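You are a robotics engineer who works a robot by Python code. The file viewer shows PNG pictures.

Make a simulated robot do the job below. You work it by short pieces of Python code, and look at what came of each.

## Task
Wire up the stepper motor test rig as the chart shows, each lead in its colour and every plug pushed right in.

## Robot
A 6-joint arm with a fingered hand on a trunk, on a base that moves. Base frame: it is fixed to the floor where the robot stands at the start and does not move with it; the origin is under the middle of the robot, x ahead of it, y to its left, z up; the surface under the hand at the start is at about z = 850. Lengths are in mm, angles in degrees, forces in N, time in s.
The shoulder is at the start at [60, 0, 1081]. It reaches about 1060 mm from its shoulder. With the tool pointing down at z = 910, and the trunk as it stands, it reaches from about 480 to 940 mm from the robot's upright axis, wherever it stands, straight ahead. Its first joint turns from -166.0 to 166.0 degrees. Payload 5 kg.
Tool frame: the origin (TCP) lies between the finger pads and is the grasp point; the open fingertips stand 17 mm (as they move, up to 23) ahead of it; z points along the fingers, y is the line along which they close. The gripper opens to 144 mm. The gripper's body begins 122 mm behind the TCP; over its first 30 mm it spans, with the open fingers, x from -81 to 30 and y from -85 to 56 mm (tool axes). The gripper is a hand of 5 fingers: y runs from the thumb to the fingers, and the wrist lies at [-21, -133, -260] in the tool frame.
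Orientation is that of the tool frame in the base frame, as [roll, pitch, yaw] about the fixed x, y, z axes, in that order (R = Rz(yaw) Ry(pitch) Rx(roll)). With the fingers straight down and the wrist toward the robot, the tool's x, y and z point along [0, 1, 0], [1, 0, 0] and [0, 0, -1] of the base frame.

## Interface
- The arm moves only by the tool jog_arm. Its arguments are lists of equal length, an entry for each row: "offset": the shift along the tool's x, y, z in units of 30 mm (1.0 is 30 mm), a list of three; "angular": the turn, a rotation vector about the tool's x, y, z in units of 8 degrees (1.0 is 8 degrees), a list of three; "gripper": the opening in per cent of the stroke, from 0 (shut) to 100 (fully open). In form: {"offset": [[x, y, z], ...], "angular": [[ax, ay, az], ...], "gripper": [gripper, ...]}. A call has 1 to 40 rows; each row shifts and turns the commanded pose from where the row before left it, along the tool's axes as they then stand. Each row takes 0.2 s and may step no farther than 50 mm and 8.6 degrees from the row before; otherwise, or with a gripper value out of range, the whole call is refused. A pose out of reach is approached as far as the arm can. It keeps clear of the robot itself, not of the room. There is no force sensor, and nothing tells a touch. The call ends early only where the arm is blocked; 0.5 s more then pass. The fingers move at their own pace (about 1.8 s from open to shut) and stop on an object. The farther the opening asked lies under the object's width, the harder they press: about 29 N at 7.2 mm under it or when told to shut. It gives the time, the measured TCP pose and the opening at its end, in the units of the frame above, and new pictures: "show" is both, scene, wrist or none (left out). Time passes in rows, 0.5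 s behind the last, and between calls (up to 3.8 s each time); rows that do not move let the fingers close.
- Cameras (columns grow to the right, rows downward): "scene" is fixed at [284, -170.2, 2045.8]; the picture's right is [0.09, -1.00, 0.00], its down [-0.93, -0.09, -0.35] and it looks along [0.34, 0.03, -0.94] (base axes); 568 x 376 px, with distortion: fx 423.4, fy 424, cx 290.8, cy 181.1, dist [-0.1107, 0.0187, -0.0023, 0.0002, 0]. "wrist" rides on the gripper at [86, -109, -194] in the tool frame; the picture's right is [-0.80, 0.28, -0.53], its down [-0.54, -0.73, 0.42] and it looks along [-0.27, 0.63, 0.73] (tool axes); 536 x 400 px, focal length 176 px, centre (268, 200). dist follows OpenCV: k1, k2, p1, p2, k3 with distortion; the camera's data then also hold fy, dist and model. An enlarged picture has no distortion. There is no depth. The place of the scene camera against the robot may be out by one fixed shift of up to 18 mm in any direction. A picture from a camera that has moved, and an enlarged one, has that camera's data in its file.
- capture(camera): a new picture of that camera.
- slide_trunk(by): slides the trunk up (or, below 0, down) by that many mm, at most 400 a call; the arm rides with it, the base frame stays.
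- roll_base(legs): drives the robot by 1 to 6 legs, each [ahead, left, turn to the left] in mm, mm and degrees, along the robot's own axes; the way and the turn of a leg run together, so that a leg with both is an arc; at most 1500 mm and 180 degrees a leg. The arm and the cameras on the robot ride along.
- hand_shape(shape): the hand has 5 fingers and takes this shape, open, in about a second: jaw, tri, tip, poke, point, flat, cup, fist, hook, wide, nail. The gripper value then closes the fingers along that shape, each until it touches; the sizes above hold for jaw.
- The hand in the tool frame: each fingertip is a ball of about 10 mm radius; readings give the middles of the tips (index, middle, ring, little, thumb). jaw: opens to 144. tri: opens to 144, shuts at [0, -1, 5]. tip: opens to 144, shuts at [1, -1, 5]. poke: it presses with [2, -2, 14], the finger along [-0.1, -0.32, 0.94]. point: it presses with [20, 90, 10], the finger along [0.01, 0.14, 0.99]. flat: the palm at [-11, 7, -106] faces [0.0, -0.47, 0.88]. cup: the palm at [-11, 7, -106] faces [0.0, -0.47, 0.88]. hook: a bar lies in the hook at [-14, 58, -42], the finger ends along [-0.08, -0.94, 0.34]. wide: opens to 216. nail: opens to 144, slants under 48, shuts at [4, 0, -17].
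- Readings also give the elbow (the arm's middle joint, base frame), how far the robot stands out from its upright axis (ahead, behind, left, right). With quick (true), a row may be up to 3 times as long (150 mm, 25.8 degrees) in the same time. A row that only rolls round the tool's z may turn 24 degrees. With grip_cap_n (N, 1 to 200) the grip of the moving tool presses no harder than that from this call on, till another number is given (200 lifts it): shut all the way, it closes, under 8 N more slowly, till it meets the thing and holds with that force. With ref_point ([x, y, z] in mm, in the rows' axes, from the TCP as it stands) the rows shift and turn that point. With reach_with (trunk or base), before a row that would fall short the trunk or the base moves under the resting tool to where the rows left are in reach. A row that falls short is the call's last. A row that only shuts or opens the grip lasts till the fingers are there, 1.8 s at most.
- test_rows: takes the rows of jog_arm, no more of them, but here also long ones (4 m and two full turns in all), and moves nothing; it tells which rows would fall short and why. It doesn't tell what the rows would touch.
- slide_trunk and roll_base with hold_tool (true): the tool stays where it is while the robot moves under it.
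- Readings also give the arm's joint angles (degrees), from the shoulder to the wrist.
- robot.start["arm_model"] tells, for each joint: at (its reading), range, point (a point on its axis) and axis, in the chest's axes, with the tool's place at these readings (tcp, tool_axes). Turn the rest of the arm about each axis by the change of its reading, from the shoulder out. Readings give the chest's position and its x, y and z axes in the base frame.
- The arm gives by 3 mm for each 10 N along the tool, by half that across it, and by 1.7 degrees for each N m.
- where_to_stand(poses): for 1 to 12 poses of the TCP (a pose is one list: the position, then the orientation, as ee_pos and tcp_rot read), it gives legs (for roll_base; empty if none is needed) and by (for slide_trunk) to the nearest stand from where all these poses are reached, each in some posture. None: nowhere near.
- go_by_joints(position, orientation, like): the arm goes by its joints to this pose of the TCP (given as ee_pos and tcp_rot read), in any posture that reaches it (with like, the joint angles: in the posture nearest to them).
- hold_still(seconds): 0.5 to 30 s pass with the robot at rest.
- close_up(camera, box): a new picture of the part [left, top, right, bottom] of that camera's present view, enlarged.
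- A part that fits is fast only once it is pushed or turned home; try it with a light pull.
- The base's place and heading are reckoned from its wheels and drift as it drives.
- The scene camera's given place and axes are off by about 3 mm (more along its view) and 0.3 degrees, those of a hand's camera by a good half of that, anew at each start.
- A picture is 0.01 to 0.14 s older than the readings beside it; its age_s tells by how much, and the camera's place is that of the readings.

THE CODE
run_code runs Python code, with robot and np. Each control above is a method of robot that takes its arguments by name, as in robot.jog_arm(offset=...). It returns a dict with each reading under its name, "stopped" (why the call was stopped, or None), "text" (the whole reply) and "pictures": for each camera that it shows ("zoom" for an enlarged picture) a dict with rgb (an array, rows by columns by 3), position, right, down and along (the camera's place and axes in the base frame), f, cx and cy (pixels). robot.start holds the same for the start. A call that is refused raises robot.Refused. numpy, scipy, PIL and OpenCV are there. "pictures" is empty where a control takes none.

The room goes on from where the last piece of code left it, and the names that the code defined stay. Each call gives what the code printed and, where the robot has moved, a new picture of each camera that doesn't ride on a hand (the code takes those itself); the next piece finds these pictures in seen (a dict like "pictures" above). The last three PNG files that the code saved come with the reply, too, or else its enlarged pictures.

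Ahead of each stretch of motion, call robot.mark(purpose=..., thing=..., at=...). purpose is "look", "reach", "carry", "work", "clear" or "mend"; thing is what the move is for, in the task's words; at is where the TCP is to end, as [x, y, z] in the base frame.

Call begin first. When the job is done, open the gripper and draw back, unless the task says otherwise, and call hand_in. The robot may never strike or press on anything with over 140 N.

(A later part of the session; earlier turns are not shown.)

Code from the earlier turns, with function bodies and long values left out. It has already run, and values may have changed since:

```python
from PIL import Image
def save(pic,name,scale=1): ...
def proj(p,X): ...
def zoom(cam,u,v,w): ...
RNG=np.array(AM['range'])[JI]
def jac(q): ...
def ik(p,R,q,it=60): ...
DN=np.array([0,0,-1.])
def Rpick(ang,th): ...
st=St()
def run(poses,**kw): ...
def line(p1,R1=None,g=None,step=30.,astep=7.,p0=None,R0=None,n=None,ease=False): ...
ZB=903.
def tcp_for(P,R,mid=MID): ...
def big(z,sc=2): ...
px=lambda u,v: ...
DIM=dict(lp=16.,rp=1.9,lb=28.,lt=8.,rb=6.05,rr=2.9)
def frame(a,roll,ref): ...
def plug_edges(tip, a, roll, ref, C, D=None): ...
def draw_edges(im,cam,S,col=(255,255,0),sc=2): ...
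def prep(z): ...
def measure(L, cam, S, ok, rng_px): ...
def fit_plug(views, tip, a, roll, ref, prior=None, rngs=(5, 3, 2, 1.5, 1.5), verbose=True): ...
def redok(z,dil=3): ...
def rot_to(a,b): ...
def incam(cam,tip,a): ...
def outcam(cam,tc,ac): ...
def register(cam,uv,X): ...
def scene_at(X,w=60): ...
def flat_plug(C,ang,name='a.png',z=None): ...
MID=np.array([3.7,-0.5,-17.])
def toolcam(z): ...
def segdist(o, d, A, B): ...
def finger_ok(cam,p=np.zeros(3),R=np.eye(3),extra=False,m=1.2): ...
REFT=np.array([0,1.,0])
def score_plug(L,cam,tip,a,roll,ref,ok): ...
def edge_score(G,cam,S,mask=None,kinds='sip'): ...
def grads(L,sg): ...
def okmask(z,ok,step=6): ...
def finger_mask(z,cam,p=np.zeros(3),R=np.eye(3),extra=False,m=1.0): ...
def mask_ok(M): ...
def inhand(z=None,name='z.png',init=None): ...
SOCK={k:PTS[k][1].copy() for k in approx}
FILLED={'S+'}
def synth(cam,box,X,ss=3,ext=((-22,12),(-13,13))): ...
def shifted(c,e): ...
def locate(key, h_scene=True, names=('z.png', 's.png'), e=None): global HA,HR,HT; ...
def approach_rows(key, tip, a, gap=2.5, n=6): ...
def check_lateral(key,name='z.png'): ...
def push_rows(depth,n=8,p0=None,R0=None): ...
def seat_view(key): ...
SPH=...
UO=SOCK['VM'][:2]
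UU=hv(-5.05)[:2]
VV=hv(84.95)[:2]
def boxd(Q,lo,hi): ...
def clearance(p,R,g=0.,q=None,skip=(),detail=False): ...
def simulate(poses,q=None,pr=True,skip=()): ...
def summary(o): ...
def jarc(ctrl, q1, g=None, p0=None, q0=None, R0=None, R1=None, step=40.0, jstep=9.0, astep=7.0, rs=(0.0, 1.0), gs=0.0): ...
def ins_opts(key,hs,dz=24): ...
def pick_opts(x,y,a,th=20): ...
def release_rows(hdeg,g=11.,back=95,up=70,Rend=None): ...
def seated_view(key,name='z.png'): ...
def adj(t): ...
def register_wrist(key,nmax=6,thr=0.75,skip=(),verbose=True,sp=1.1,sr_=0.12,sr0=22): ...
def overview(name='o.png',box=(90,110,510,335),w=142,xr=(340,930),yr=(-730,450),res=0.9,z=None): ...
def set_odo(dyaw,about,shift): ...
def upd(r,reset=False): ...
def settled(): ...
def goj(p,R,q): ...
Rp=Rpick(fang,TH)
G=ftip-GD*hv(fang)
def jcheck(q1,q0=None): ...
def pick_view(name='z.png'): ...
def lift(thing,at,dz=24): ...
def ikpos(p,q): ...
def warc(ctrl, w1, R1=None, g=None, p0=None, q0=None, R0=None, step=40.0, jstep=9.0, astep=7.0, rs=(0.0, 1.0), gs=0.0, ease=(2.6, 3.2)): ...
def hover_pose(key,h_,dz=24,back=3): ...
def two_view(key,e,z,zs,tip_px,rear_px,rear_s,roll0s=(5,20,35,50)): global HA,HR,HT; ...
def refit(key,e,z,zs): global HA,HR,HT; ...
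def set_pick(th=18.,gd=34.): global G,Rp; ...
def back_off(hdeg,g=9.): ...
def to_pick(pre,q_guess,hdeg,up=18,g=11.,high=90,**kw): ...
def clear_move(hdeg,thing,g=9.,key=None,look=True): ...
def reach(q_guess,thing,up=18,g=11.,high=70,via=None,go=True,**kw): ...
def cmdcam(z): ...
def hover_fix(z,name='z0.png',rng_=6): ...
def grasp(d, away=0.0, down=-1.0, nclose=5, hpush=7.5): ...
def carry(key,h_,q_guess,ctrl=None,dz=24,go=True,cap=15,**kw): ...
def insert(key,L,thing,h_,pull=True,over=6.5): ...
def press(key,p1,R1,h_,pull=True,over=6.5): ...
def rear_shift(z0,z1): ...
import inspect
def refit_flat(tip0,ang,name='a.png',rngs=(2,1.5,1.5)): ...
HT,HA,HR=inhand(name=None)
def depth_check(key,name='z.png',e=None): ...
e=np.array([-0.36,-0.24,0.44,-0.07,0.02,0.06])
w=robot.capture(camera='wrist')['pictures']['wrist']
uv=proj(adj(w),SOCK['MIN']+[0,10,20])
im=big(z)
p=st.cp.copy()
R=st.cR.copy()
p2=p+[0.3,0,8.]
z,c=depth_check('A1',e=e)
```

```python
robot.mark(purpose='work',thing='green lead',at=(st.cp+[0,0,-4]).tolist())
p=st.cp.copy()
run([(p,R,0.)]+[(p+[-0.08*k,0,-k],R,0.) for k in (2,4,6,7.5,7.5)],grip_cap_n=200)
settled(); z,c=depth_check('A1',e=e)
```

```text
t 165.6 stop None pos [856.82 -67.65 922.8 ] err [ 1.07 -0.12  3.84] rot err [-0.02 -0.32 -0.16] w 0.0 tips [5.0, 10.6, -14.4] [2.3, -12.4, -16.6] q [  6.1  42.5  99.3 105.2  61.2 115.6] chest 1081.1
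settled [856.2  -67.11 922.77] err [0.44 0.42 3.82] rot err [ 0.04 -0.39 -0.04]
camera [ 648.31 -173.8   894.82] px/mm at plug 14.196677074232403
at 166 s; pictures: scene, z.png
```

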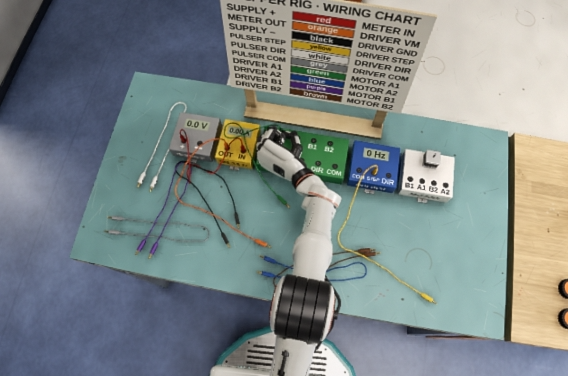

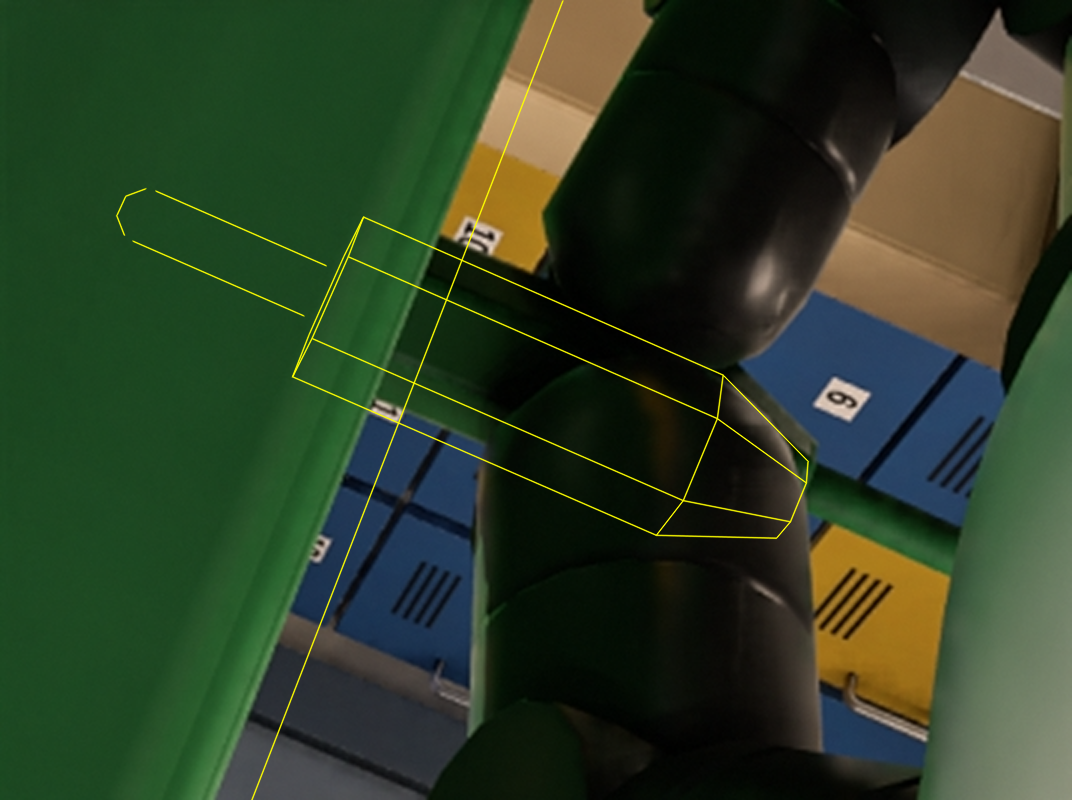

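```python
def depth_check(key,name='z.png',e=None):
    X=SOCK[key]; z=zoom('wrist',262,234,60); c=adj(z); c=shifted(c,e) if e is not None else c
    im=big(z); L=prep(z); G1=grads(L,0.8); M=np.ones(z['rgb'].shape[:2],np.float32)
    be=[(np.r_[UO+UU*-35+VV*v,ZB],np.r_[UO+UU*-35+VV*(v+4),ZB],'s') for v in np.arange(-540,290,4)]
    H,W=M.shape; be=[s for s in be if (s[0]-c['position'])@c['along']>30 and all(20<proj(c,q_)[0]<W-20 and 3<proj(c,q_)[1]<H-3 for q_ in s[:2])]
    if be and c['position'][2]<ZB+1:
        dz=np.arange(-2.5,2.5,0.05); sc=[edge_score(G1,shifted(c,np.array([0,0,k,0,0,0])),be,M) for k in dz]; k=dz[int(np.argmax(sc))]
        c=shifted(c,np.array([0,0,k,0,0,0])); print('camera height corrected by',round(k,2))
    ed=plug_edges(X+[0,0,-16],DN,HR,st.cR@REFT,c['position'])+be
    draw_edges(im,c,ed); Image.fromarray(im).save(name); print('camera',c['position'],'px/mm at plug',round(2*c['f']/((X-c['position'])@c['along']),1))
    return z,c
z,c=depth_check('A1',name='z0.png',e=e)
p=st.cp.copy()
run([(p+[-0.08*k,0,-k],R,0.) for k in (1.7,3.4,4.5,4.5)],grip_cap_n=200)
settled(); z,c=depth_check('A1',e=e)
```

```text
camera height corrected by 0.95
camera [ 648.31 -173.8   895.77] px/mm at plug 14.2
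t 166.5 stop None pos [856.33 -69.05 920.8 ] err [ 0.93 -1.52  6.34] rot err [ 0.03 -0.32 -0.27] w 0.0 tips [5.0, 10.6, -14.4] [2.3, -12.4, -16.6] q [  6.1  42.9  99.1 105.3  61.4 115.5] chest 1080.8
settled [856.23 -68.52 923.27] err [ 0.83 -0.99  8.81] rot err [ 0.21 -0.35  0.06]
camera height corrected by -1.05
camera [ 648.51 -175.5   894.08] px/mm at plug 14.1
at 167 s; pictures: scene, z0.png, z.png
```

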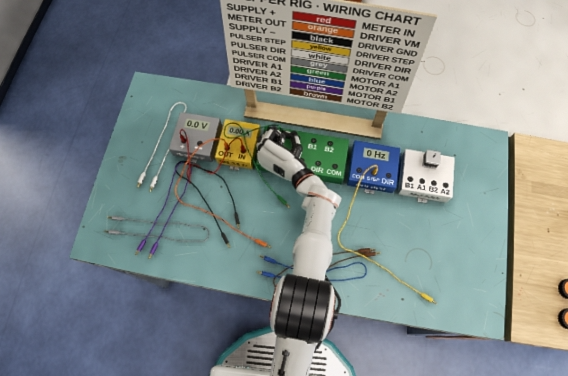

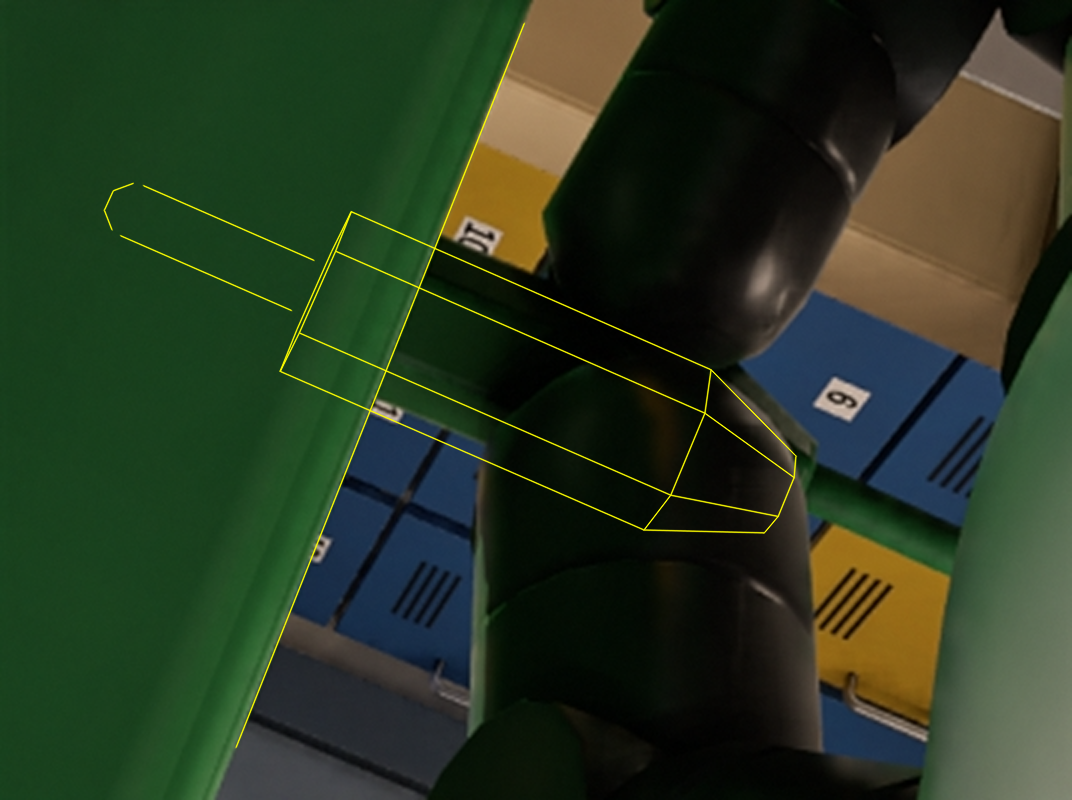

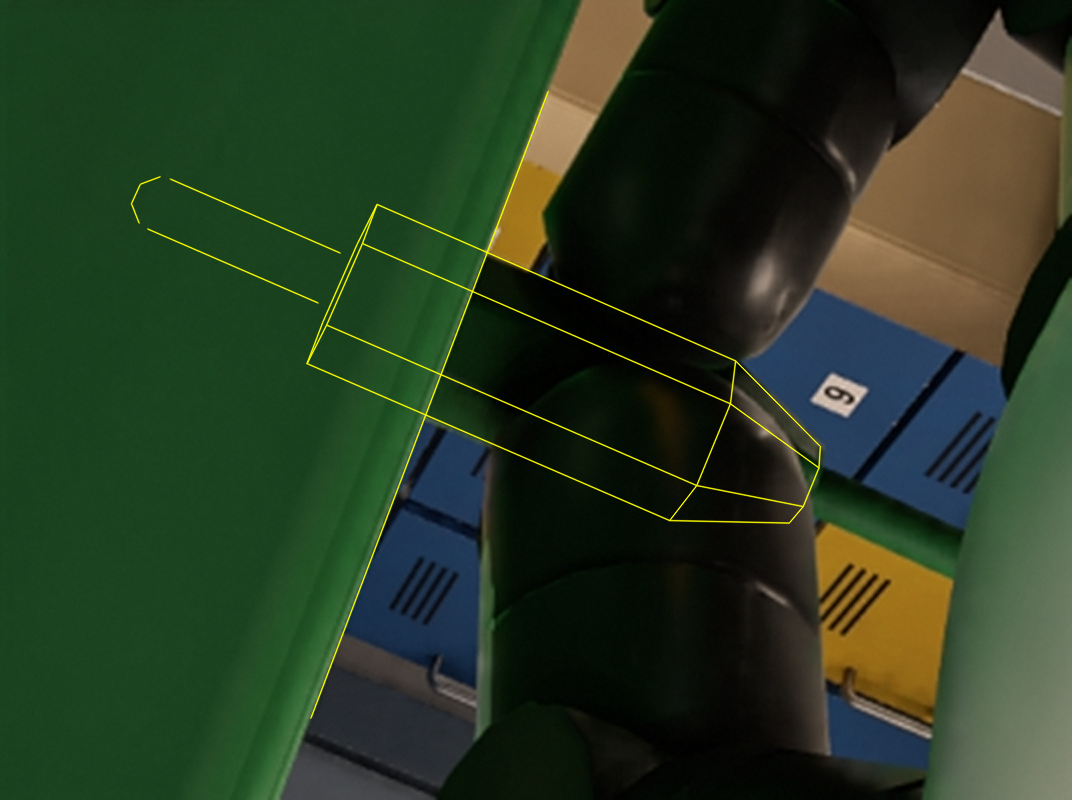

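```python
run(line(st.cp+[0.9,0,9.0],n=4),grip_cap_n=4)
z,c=depth_check('A1',name='z0.png',e=e)
```

```text
t 167.9 stop None pos [856.23 -68.85 922.7 ] err [-0.07 -1.32 -0.76] rot err [-0.2  -0.13 -0.13] w 2.2 tips [5.0, 10.6, -14.4] [4.1, -13.5, -17.1] q [  6.1  42.3  99.3 105.   60.9 115.9] chest 1081.8
camera height corrected by 0.9
camera [ 648.71 -174.1   897.  ] px/mm at plug 14.2
at 168 s; pictures: scene, z0.png
```

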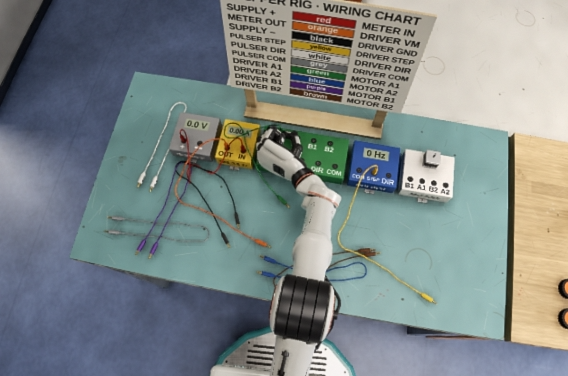

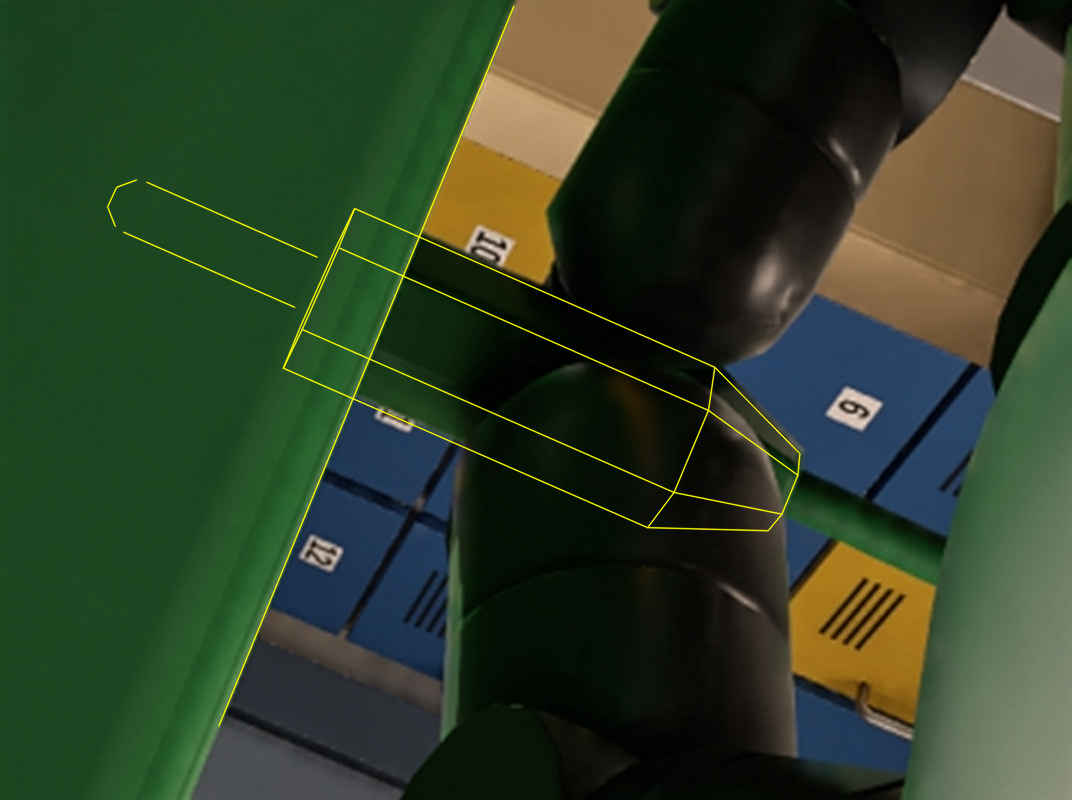

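```python
FILLED.add('A1')
ts=overview('o.png',xr=(540,930),yr=(-300,200),res=0.5)
clear_move(0,'green lead',key='A1',look=False)
seated_view('A1'); overview('o2.png',xr=(540,930),yr=(-300,200),res=0.5);
```

```text
t 169.8 stop None pos [794.22 -67.95 959.1 ] err [-2.07 -0.42 -0.36] rot err [-0.17 -0.03 -0.24] w 13.6 tips [3.8, 16.9, -16.7] [2.4, -18.1, -17.7] q [  6.9  31.3 112.6 105.   62.7 113.4] chest 1081.9
at 170 s; pictures: scene, o.png, z.png, o2.png
```

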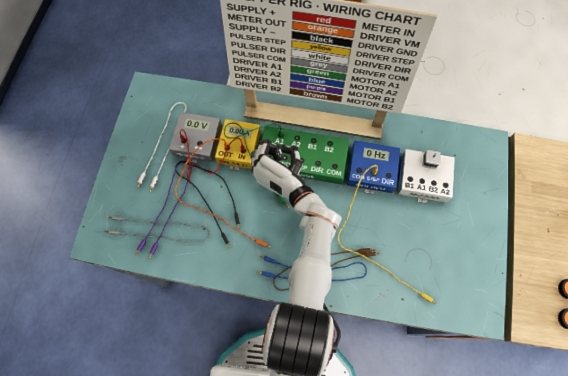

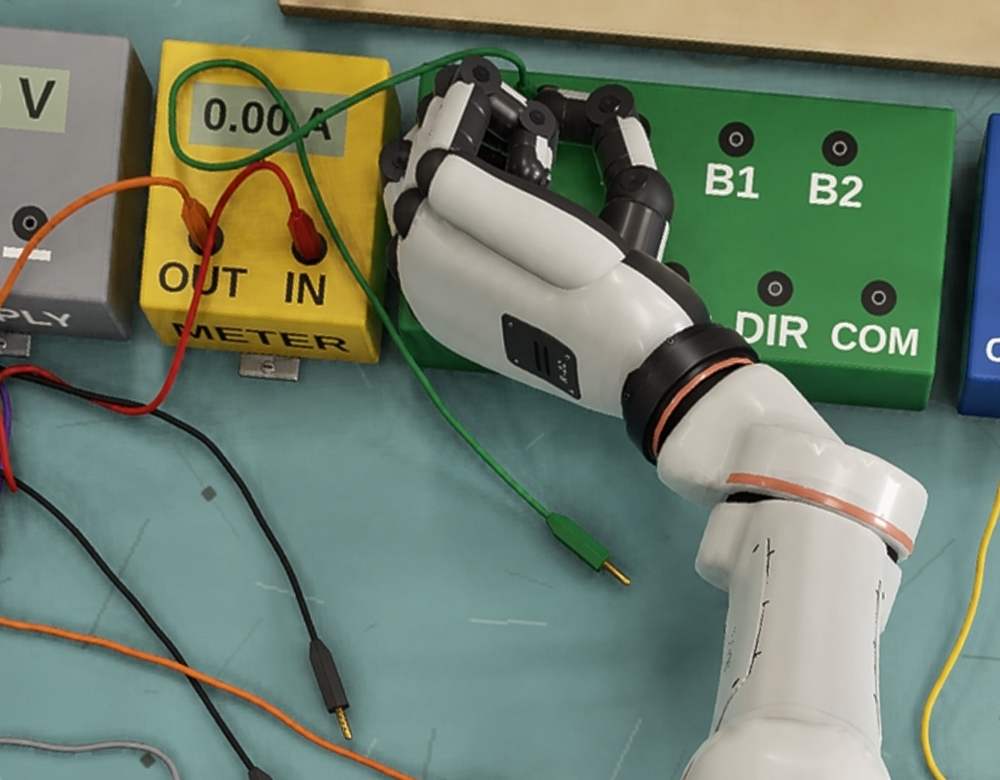

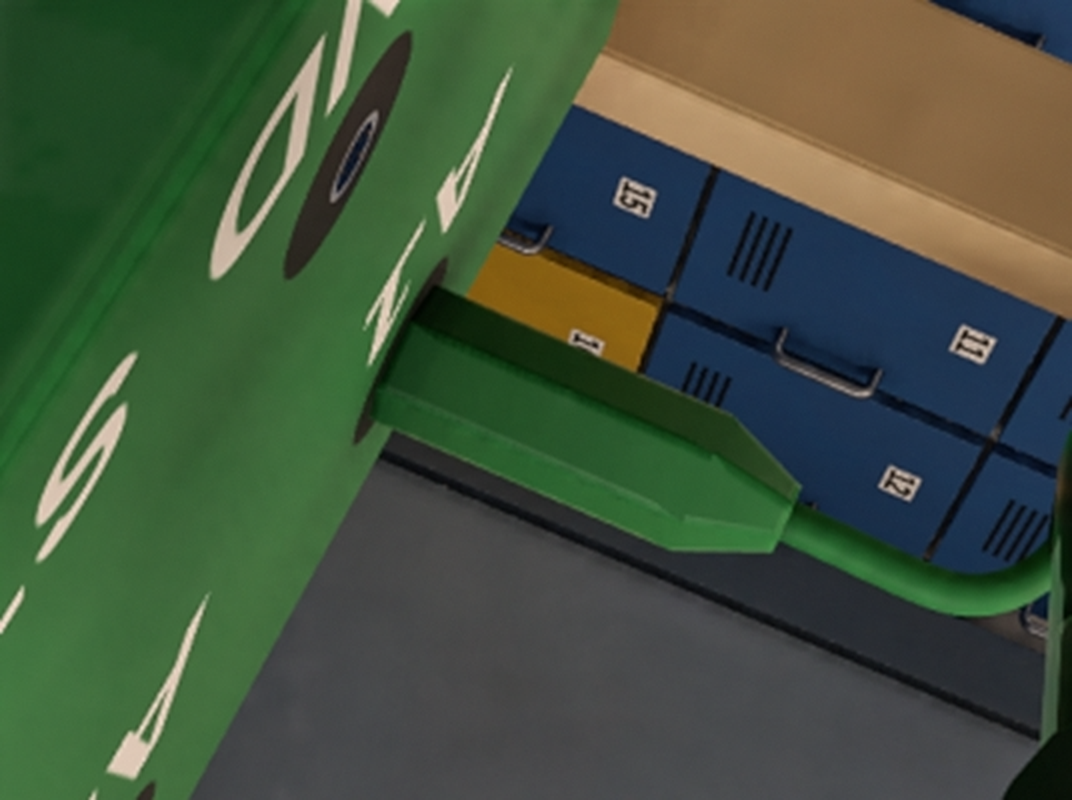

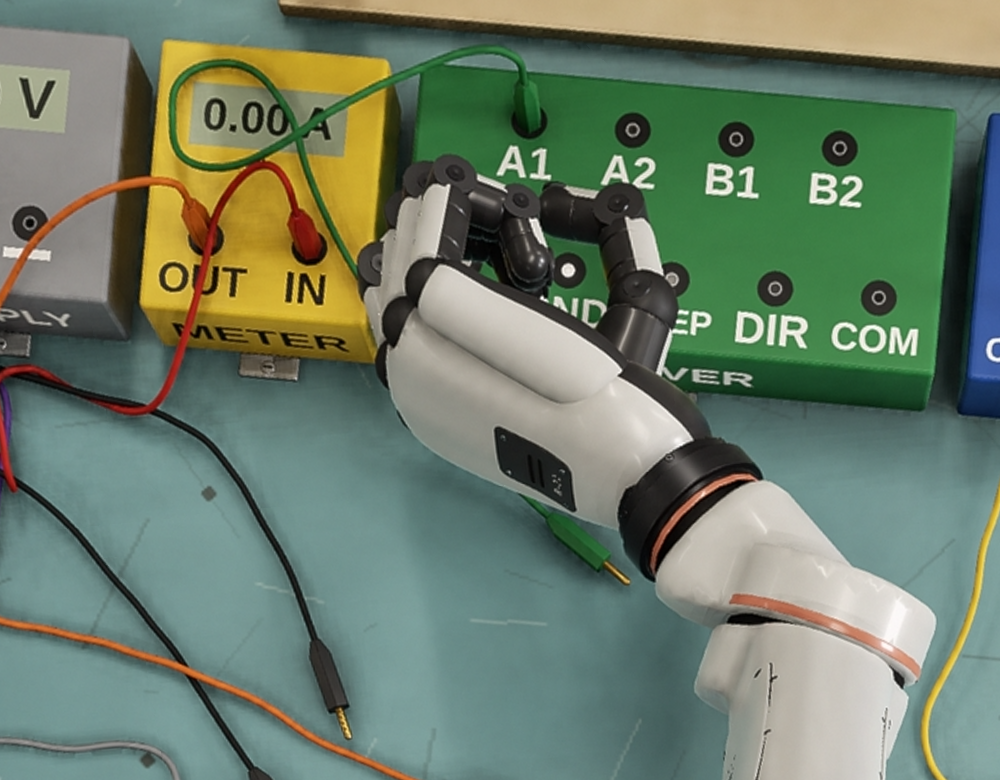

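```python
ftip,fang,froll=flat_plug((658,-90),-130); set_pick(gd=37.5)
print(RNG)
pick_opts(G[0],G[1],fang,18)
ins_opts('mA1',[-25,-10,0,10])
print(clearance(tcp_for(G,Rp,MID),Rp,11,detail=True))
```

```text
tip [ 638.22 -113.15  856.46] ang -133.0 roll 9.2
[[-164.  164.]
 [ -84.  118.]
 [   2.  147.]
 [-164.  164.]
 [-164.  164.]
 [-172.  172.]]
pick []
mA1 -25 [[42, 39, 100, -52, -68, -22], [42, 39, 100, 91, 68, 120]] {'bench': (np.float64(16.0), 24), 'boxes': (np.float64(5.6), 6)}
mA1 -10 [[46, 46, 87, 68, 83, 124], [46, 46, 87, -65, -83, -8]] {'bench': (np.float64(16.0), 24), 'boxes': (np.float64(5.6), 6)}
mA1 0 [[47, 53, 75, 54, 95, 125], [47, 53, 75, -69, -95, 2]] {'bench': (np.float64(16.0), 24), 'boxes': (np.float64(5.6), 6)}
mA1 10 [[48, 61, 60, -69, -108, 13], [48, 61, 60, 42, 108, 124]] {'bench': (np.float64(16.0), 24), 'boxes': (np.float64(5.6), 6), 'stepper': (np.float64(24.7), 1)}
{'bench': (np.float64(-0.0), 6), 'boxes': (np.float64(8.2), 16)}
at 170 s; pictures: a.png
```

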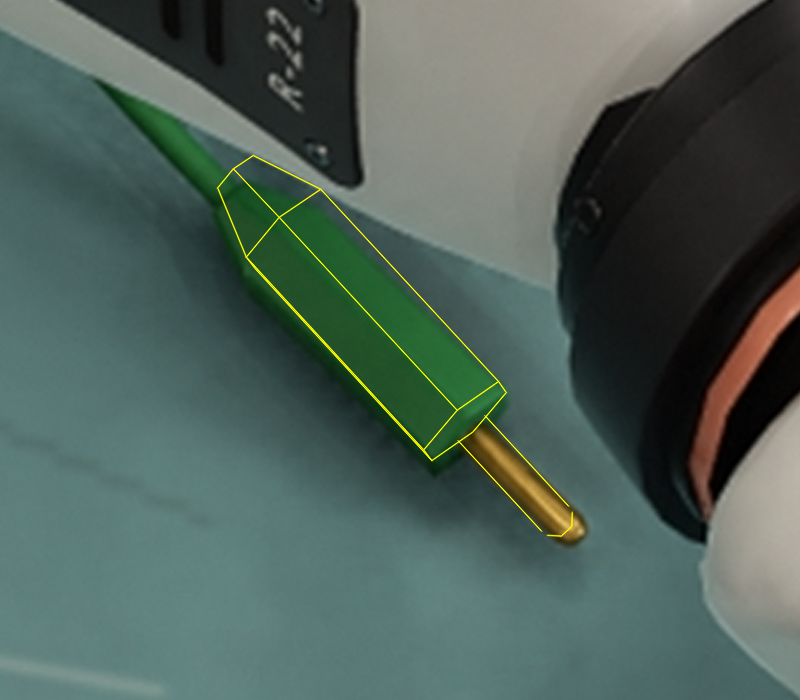

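```python
ftip,fang,froll=refit_flat(ftip+np.array([-1.3,-0.8,0]),-131); set_pick(gd=37.5)
for da in (-20,-10,0,10,20,30):
  for th in (12,18):
    R_=Rpick(fang+da,th); p_=tcp_for(G,R_,MID)
    print(da,th,[ (np.round(ik(p_-st.ch,R_,g0)[0]).astype(int).tolist(),ik(p_-st.ch,R_,g0)[1]) for g0 in ([0,50,60,-40,130,160],[0,50,60,-140,-130,-10])],clearance(p_,R_,11,detail=True))
print(np.round(SPH).astype(int).tolist())
```

```text
tip [ 637.37 -114.38  856.46] ang -130.2 roll 1.2
-20 12 [([2, 63, 48, -16, 122, 198], True), ([2, 63, 48, -112, -122, 102], True)] {'bench': (np.float64(-0.2), 6), 'boxes': (np.float64(3.2), 16)}
-20 18 [([1, 71, 36, -27, 136, 195], True), ([1, 71, 36, -105, -136, 116], True)] {'bench': (np.float64(-0.0), 6), 'boxes': (np.float64(-3.1), 16)}
-10 12 [([0, 67, 42, -26, 131, 186], True), ([0, 67, 42, -111, -131, 101], True)] {'bench': (np.float64(-0.2), 6), 'boxes': (np.float64(8.9), 16)}
-10 18 [([-1, 75, 27, -40, 149, 179], True), ([-1, 75, 27, -99, -149, 120], True)] {'bench': (np.float64(-0.0), 6), 'boxes': (np.float64(4.0), 16)}
0 12 [([-2, 69, 37, -36, 139, 173], True), ([-2, 69, 37, -109, -139, 100], True)] {'bench': (np.float64(-0.2), 6), 'boxes': (np.float64(16.8), 16)}
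0 18 [([-3, 79, 19, -62, 168, 154], True), ([-3, 79, 19, -86, -168, 131], True)] {'bench': (np.float64(-0.0), 6), 'boxes': (np.float64(13.0), 16)}
10 12 [([-4, 71, 34, -46, 146, 160], True), ([-4, 71, 34, -108, -146, 98], True)] {'bench': (np.float64(-0.2), 6), 'boxes': (np.float64(19.9), 3)}
10 18 [([-6, 79, 20, -80, 180, 134], False), ([-6, 79, 20, -80, -180, 134], False)] {'bench': (np.float64(-0.0), 6), 'boxes': (np.float64(18.1), 3)}
20 12 [([-6, 71, 33, -54, 150, 149], True), ([-6, 71, 33, -111, -150, 93], True)] {'bench': (np.float64(-0.2), 6), 'boxes': (np.float64(17.9), 3)}
20 18 [([-8, 78, 23, -86, 180, 125], False), ([-8, 78, 23, -86, -180, 125], False)] {'bench': (np.float64(-0.0), 6), 'boxes': (np.float64(16.8), 3)}
30 12 [([-8, 70, 36, -59, 149, 142], True), ([-8, 70, 36, -117, -149, 83], True)] {'bench': (np.float64(-0.2), 6), 'boxes': (np.float64(17.2), 3)}
30 18 [([-10, 74, 29, -73, 161, 135], True), ([-10, 74, 29, -110, -161, 97], True)] {'bench': (np.float64(-0.0), 6), 'boxes': (np.float64(16.8), 3)}
[[4, -14, -18, 11], [4, -37, -20, 12], [6, -40, -40, 11], [8, -43, -58, 14], [10, -48, -90, 19], [8, -55, -125, 22], [5, 10, -15, 10], [6, 33, -24, 10], [8, 41, -38, 10], [10, 48, -52, 11], [12, 46, -74, 11], [14, 44, -95, 14], [-14, 5, -46, 11], [-15, 33, -55, 11], [-38, 3, -58, 11], [-40, 28, -58, 11], [-58, -12, -78, 10], [-64, 12, -64, 11], [-65, 15, -115, 18], [-25, 20, -115, 25], [-60, -35, -150, 22], [-21, -45, -160, 38], [-21, -90, -205, 42], [-21, -133, -260, 45], [88, -113, -202, 19], [50, -112, -215, 12]]
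at 170 s; pictures: a.png
```

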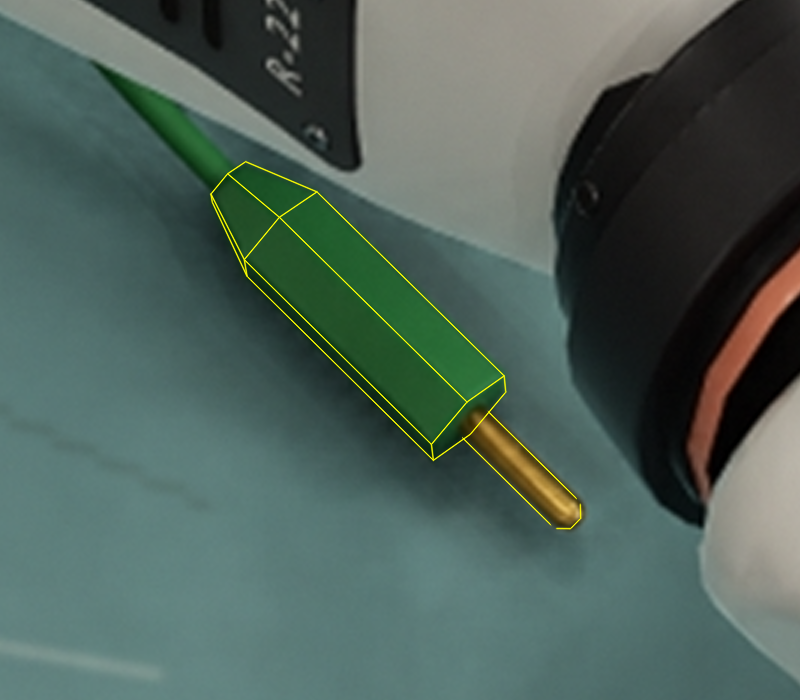

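```python
for th in (13,14,15,16):
  for da in (0,3,6,9):
    R_=Rpick(fang+da,th); p_=tcp_for(G,R_,MID); q_,ok=ik(p_-st.ch,R_,[0,50,60,-40,130,160]); q2,_=ik(p_+[0,0,24]-st.ch,R_,q_)
    print(th,da,np.round(q_),np.round(q2),ok,round(np.linalg.svd(jac(q_)[2],compute_uv=False)[-1]))
```

```text
13 0 [ -2.  71.  35. -38. 142. 172.] [ -2.  69.  34. -42. 146. 170.] True 23
13 3 [ -3.  71.  33. -42. 144. 168.] [ -3.  70.  33. -45. 149. 165.] True 21
13 6 [ -4.  72.  33. -45. 147. 164.] [ -4.  70.  32. -49. 152. 161.] True 19
13 9 [ -4.  72.  32. -48. 149. 160.] [ -4.  71.  31. -52. 154. 156.] True 18
14 0 [ -3.  72.  32. -41. 145. 171.] [ -3.  70.  32. -44. 149. 168.] True 20
14 3 [ -3.  72.  31. -44. 148. 167.] [ -3.  71.  31. -48. 152. 163.] True 18
14 6 [ -4.  73.  30. -48. 150. 162.] [ -4.  71.  30. -52. 155. 158.] True 16
14 9 [ -4.  73.  30. -51. 152. 158.] [ -4.  72.  29. -56. 158. 154.] True 15
15 0 [ -3.  73.  30. -44. 148. 169.] [ -3.  72.  29. -48. 153. 166.] True 17
15 3 [ -3.  74.  29. -48. 151. 165.] [ -3.  72.  28. -52. 157. 160.] True 15
15 6 [ -4.  74.  28. -51. 154. 160.] [ -4.  73.  27. -57. 160. 155.] True 13
15 9 [ -5.  75.  27. -55. 156. 156.] [ -5.  73.  27. -61. 163. 150.] True 12
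16 0 [ -3.  75.  27. -48. 152. 167.] [ -3.  73.  27. -53. 158. 162.] True 14
16 3 [ -4.  76.  26. -52. 156. 162.] [ -4.  74.  25. -58. 163. 156.] True 11
16 6 [ -4.  76.  25. -56. 159. 156.] [ -4.  75.  24. -64. 167. 149.] True 9
16 9 [ -5.  76.  25. -60. 161. 152.] [ -5.  75.  24. -70. 172. 142.] True 8
at 170 s; pictures: none, as the robot has not moved
```

```python
Rp=Rpick(fang+2.5,14); 
Ph=tcp_for(G+[0,0,18],Rp,MID); q1,ok=ik(Ph-st.ch,Rp,[0,70,30,-40,150,160]); print(Ph,q1,ok)
ps=warc([[690,-85,1010],[610,-105,960],Ph+[-14,-8,26],Ph],q1,R1=Rp,g=11.,rs=(0.05,1.0))
o=simulate(ps,pr=True)
```

```text
[660.88 -85.86 862.77] [ -3.13  71.22  31.08 -46.64 150.63 164.88] True
[784. -70. 965.] [  7.  30. 114. 104.  63. 114.] True 1.6 72 54 ('boxes', 6)
[769. -72. 970.] [  9.  29. 115.  98.  67. 116.] True 6.3 75 59 ('boxes', 1)
[753. -75. 974.] [ 12.  28. 115.  90.  72. 119.] True 8.2 79 62 ('boxes', 1)
[740. -77. 977.] [ 14.  29. 114.  81.  76. 122.] True 8.2 84 64 ('boxes', 1)
[728. -80. 978.] [ 16.  29. 112.  73.  81. 124.] True 8.2 88 66 ('boxes', 1)
[716. -82. 978.] [ 18.  31. 109.  65.  86. 127.] True 8.2 88 68 ('boxes', 1)
[705. -84. 977.] [ 19.  32. 105.  57.  91. 130.] True 8.2 88 69 ('boxes', 1)
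[695. -86. 975.] [ 20.  34. 101.  48.  95. 133.] True 8.2 86 70 ('boxes', 1)
[685. -88. 972.] [ 20.  35.  96.  40. 100. 136.] True 8.2 83 71 ('boxes', 1)
[677. -90. 969.] [ 19.  37.  91.  32. 105. 138.] True 7.8 80 71 ('boxes', 1)
[669. -91. 964.] [ 18.  39.  87.  25. 109. 141.] True 7.4 77 70 ('boxes', 1)
[662. -92. 958.] [ 17.  41.  82.  18. 113. 143.] True 7.1 73 69 ('boxes', 1)
[656. -93. 952.] [ 16.  43.  77.  11. 117. 145.] True 6.9 68 67 ('boxes', 1)
[652. -94. 945.] [ 14.  45.  73.   4. 121. 148.] True 6.7 64 65 ('boxes', 1)
[648. -95. 937.] [ 12.  48.  68.  -2. 125. 150.] True 6.6 59 61 ('boxes', 1)
[646. -95. 928.] [ 10.  50.  63.  -9. 129. 152.] True 6.5 53 58 ('boxes', 1)
[645. -94. 919.] [  8.  53.  59. -15. 132. 154.] True 6.4 48 54 ('boxes', 1)
[645. -94. 910.] [  5.  56.  54. -22. 136. 156.] True 6.4 42 49 ('boxes', 1)
[647. -93. 899.] [  3.  59.  49. -28. 140. 159.] True 6.4 36 45 ('boxes', 1)
[650. -91. 888.] [  1.  63.  43. -34. 144. 161.] True 6.4 30 40 ('boxes', 1)
[654. -89. 877.] [ -1.  67.  38. -41. 147. 163.] True 6.1 24 31 ('bench', 0)
[658. -87. 868.] [ -2.  70.  34. -45. 149. 164.] True 4.3 19 23 ('bench', 0)
[661. -86. 863.] [ -3.  71.  31. -47. 151. 165.] True 2.5 17 18 ('bench', 6)
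at 170 s; pictures: none, as the robot has not moved
```

```python
robot.mark(purpose='reach',thing='green lead',at=tcp_for(G,Rp,MID).tolist()); run(ps); z=pick_view(); d=hover_fix(z)
```

```text
t 174.8 stop None pos [657.28 -87.38 861.6 ] err [-3.59 -1.52 -1.17] rot err [-0.08  0.06 -0.39] w 14.9 tips [3.0, 17.6, -15.3] [3.8, -19.2, -15.8] q [ -2.8  69.6  33.7 -44.5 148.  166.9] chest 1081.9
plug seen off by [2.61 0.68 0.  ]
at 175 s; pictures: scene, z.png, z0.png
```

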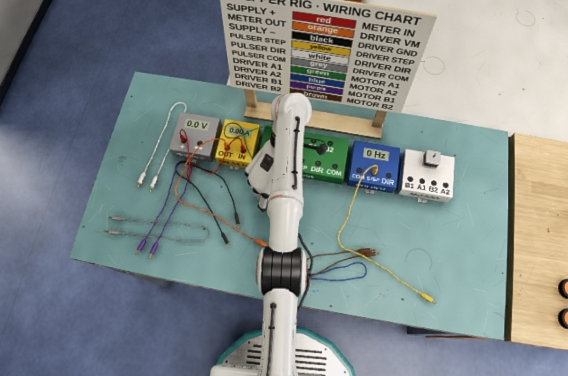

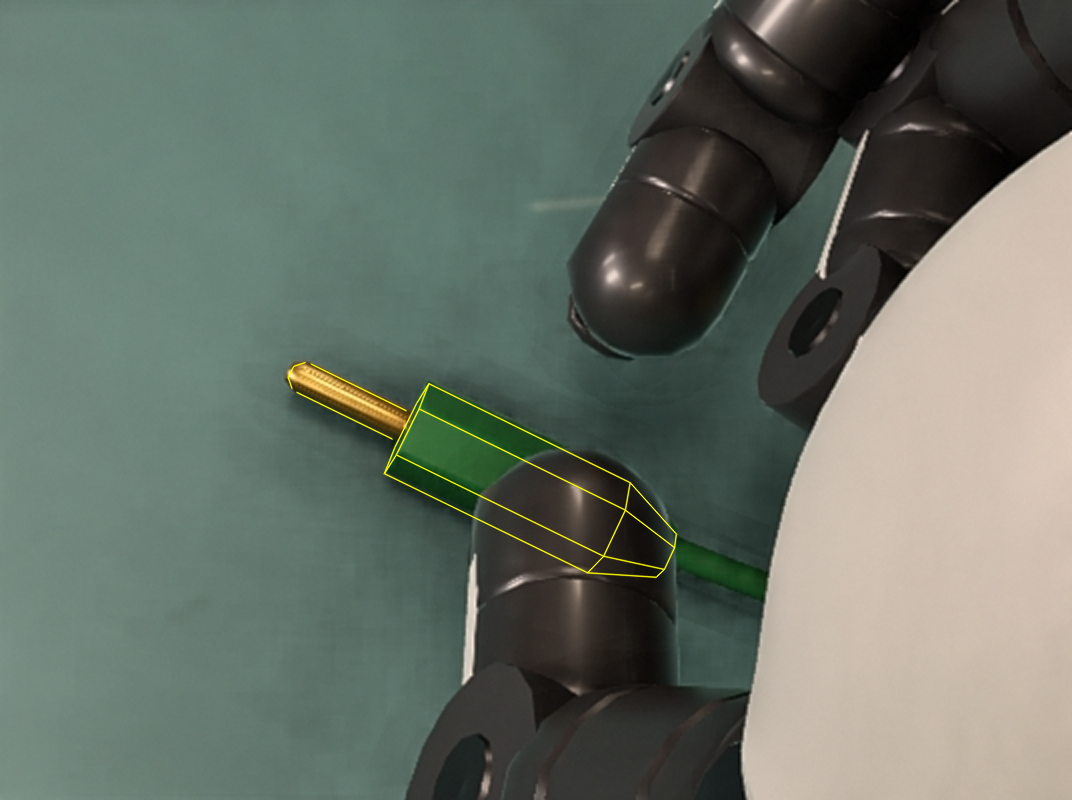

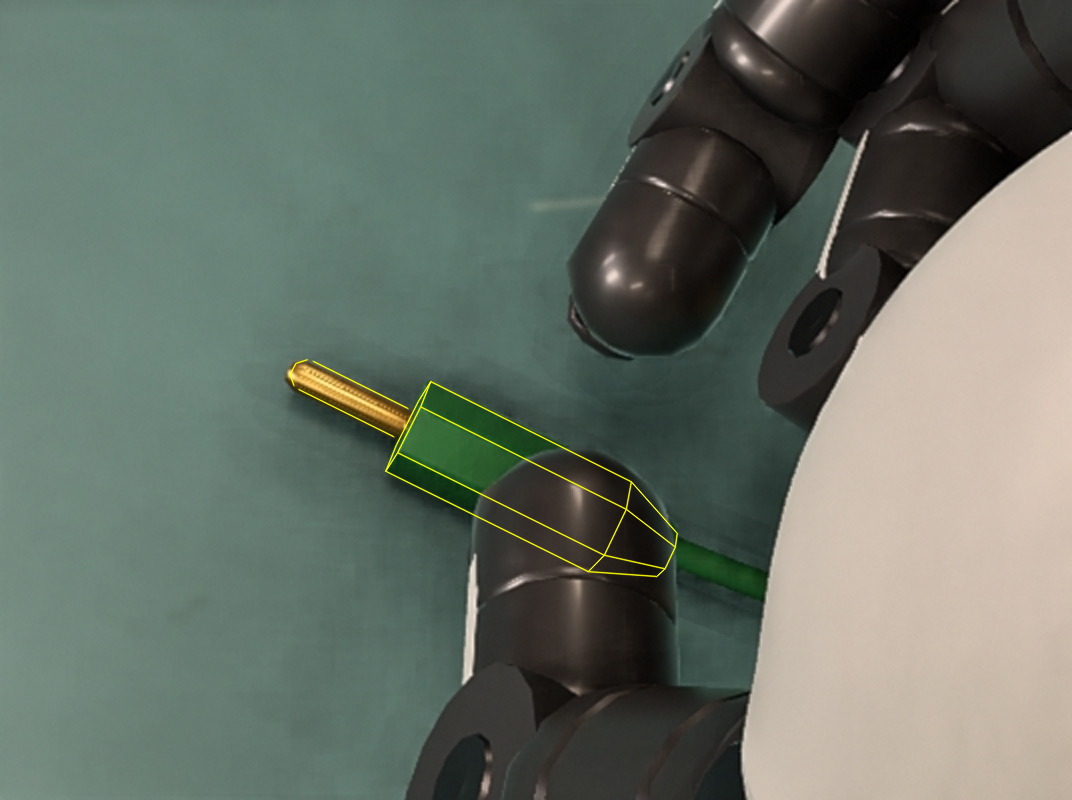

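```python
grasp(d*0.8)
```

```text
t 177.6 stop None pos [662.18 -85.96 844.2 ] err [-0.78 -0.65  0.43] rot err [ 0.    0.   -0.39] w 4.3 tips [4.9, 11.2, -15.4] [2.8, -14.2, -18.5] q [ -2.9  72.7  30.6 -44.6 148.2 166.8] chest 1081.9
at 178 s; pictures: scene, z1.png
```

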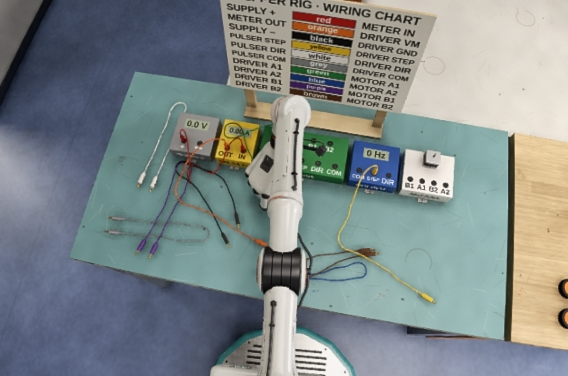

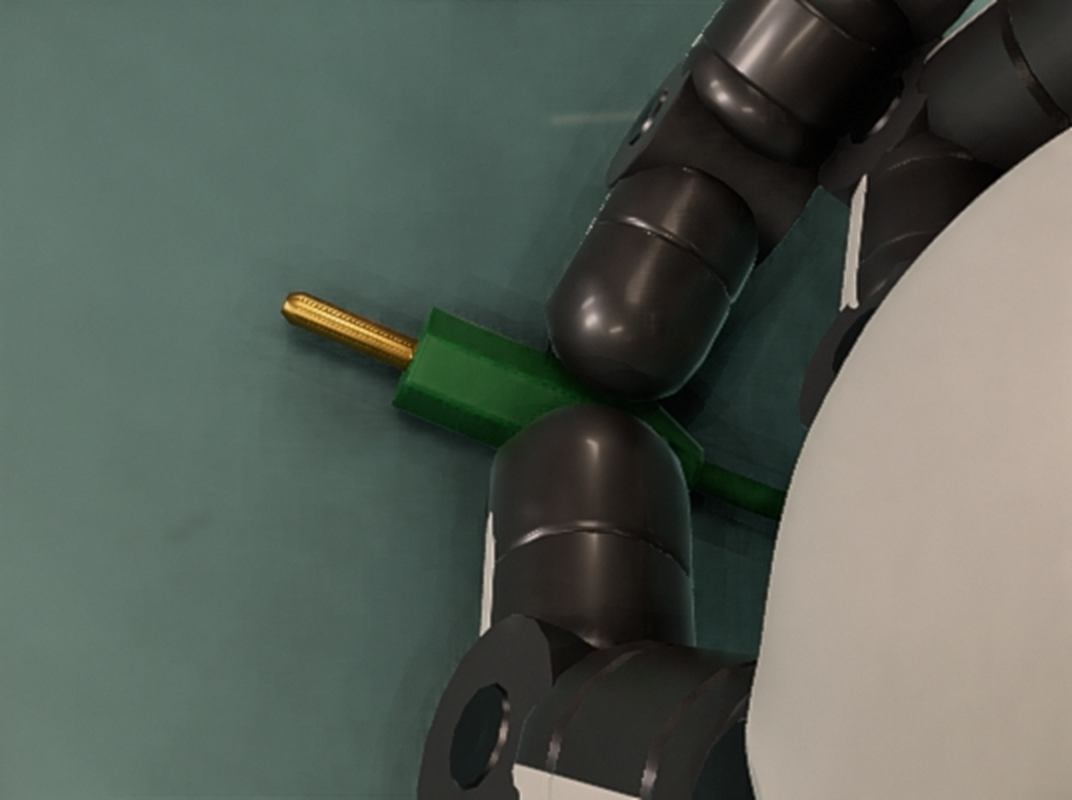

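```python
src=inspect.getsource(inhand).replace('np.arange(25,39,1.)','np.arange(26,42,1.)')
import linecache
def define(src,name):
    fn=f'<def {name} {np.random.randint(1e9)}>'; linecache.cache[fn]=(len(src),None,src.splitlines(True),fn); exec(compile(src,fn,'exec'),globals())
define(src,'inhand')
Pi,Ri=hover_pose('mA1',-10)
robot.mark(purpose='carry',thing='green lead',at=Pi.tolist()); run(line(st.cp+[-6,-3,24],n=3))
HT,HA,HR=inhand()
ctrl=lambda Pi,h:[[600,-110,1080],[760,-60,1330],[1010,-330,1180],[860,-470,1060],Pi+[0,0,75]]
Pi,Ri=hover_pose('mA1',-10); qi,ok=ik(Pi-st.ch,Ri,[46,46,87,68,83,124])
ps=warc(ctrl(Pi,0)+[Pi],qi,R1=Ri,rs=(0.0,0.85)); o=simulate(ps)
```

```text
t 178.7 stop None pos [658.39 -90.07 867.5 ] err [ 1.43 -1.76 -0.27] rot err [-0.06 -0.08 -0.26] w 3.9 tips [4.9, 11.2, -15.4] [2.8, -14.2, -18.5] q [ -2.5  68.7  34.7 -44.7 148.1 166.5] chest 1081.9
in hand: score 2009 tip [39.86 -0.58  0.55] a [0.964, -0.001, 0.267] theta 15.5 roll 37.3 grip at 36.6
[654. -90. 882.] [ -2.  66.  38. -43. 147. 166.] True 2.9 23 37 ('bench', 6)
[649. -92. 910.] [ -1.  61.  43. -40. 145. 165.] True 5.1 28 53 ('boxes', 1)
[648. -94. 948.] [  0.  55.  48. -36. 143. 163.] True 6.2 33 77 ('boxes', 1)
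[651. -96. 984.] [  2.  49.  52. -31. 140. 162.] True 5.5 38 106 ('boxes', 1)
[ 657.  -99. 1015.] [  4.  45.  54. -26. 137. 160.] True 5.0 42 132 ('boxes', 1)
[ 666. -103. 1043.] [  6.  42.  56. -21. 134. 158.] True 5.0 44 157 ('boxes', 1)
[ 678. -109. 1069.] [  8.  39.  57. -16. 131. 156.] True 5.0 47 180 ('boxes', 1)
[ 692. -116. 1093.] [ 10.  37.  57. -11. 128. 154.] True 5.2 48 200 ('boxes', 0)
[ 707. -125. 1114.] [ 12.  36.  57.  -6. 125. 152.] True 5.3 50 216 ('boxes', 6)
[ 725. -137. 1133.] [ 15.  35.  57.  -0. 122. 150.] True 5.5 51 209 ('chart', 1)
[ 745. -152. 1148.] [ 17.  36.  56.   6. 119. 148.] True 5.8 52 194 ('chart', 1)
[ 766. -170. 1160.] [ 19.  36.  56.  12. 115. 145.] True 6.1 53 176 ('chart', 1)
[ 787. -193. 1168.] [ 22.  38.  56.  18. 112. 143.] True 6.4 53 157 ('chart', 1)
[ 808. -220. 1171.] [ 24.  39.  56.  25. 108. 140.] True 6.7 55 137 ('chart', 1)
[ 826. -251. 1168.] [ 27.  41.  56.  32. 104. 138.] True 7.0 56 118 ('chart', 1)
[ 841. -284. 1159.] [ 29.  43.  58.  39. 100. 135.] True 6.9 59 103 ('chart', 1)
[ 849. -318. 1146.] [ 32.  44.  60.  45.  96. 133.] True 6.5 62 93 ('chart', 1)
[ 852. -352. 1129.] [ 34.  45.  63.  51.  93. 130.] True 6.0 66 88 ('chart', 1)
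[ 848. -384. 1110.] [ 36.  45.  67.  57.  89. 128.] True 5.5 70 89 ('chart', 1)
[ 838. -414. 1090.] [ 38.  45.  72.  62.  87. 127.] True 4.8 73 96 ('chart', 1)
[ 822. -440. 1068.] [ 40.  44.  77.  65.  84. 125.] True 4.8 77 98 ('stepper', 3)
[ 802. -462. 1046.] [ 42.  43.  80.  67.  83. 124.] True 3.9 79 74 ('stepper', 1)
[ 778. -479. 1022.] [ 44.  43.  84.  67.  83. 124.] True 3.1 80 52 ('stepper', 0)
[ 757. -490.  997.] [ 46.  43.  86.  67.  83. 124.] True 2.9 81 41 ('stepper', 6)
[ 748. -493.  975.] [ 46.  44.  87.  67.  83. 124.] True 1.1 82 38 ('stepper', 6)
[ 747. -493.  964.] [ 46.  45.  87.  67.  83. 124.] True 1.0 82 37 ('stepper', 6)
at 179 s; pictures: scene, z.png
```

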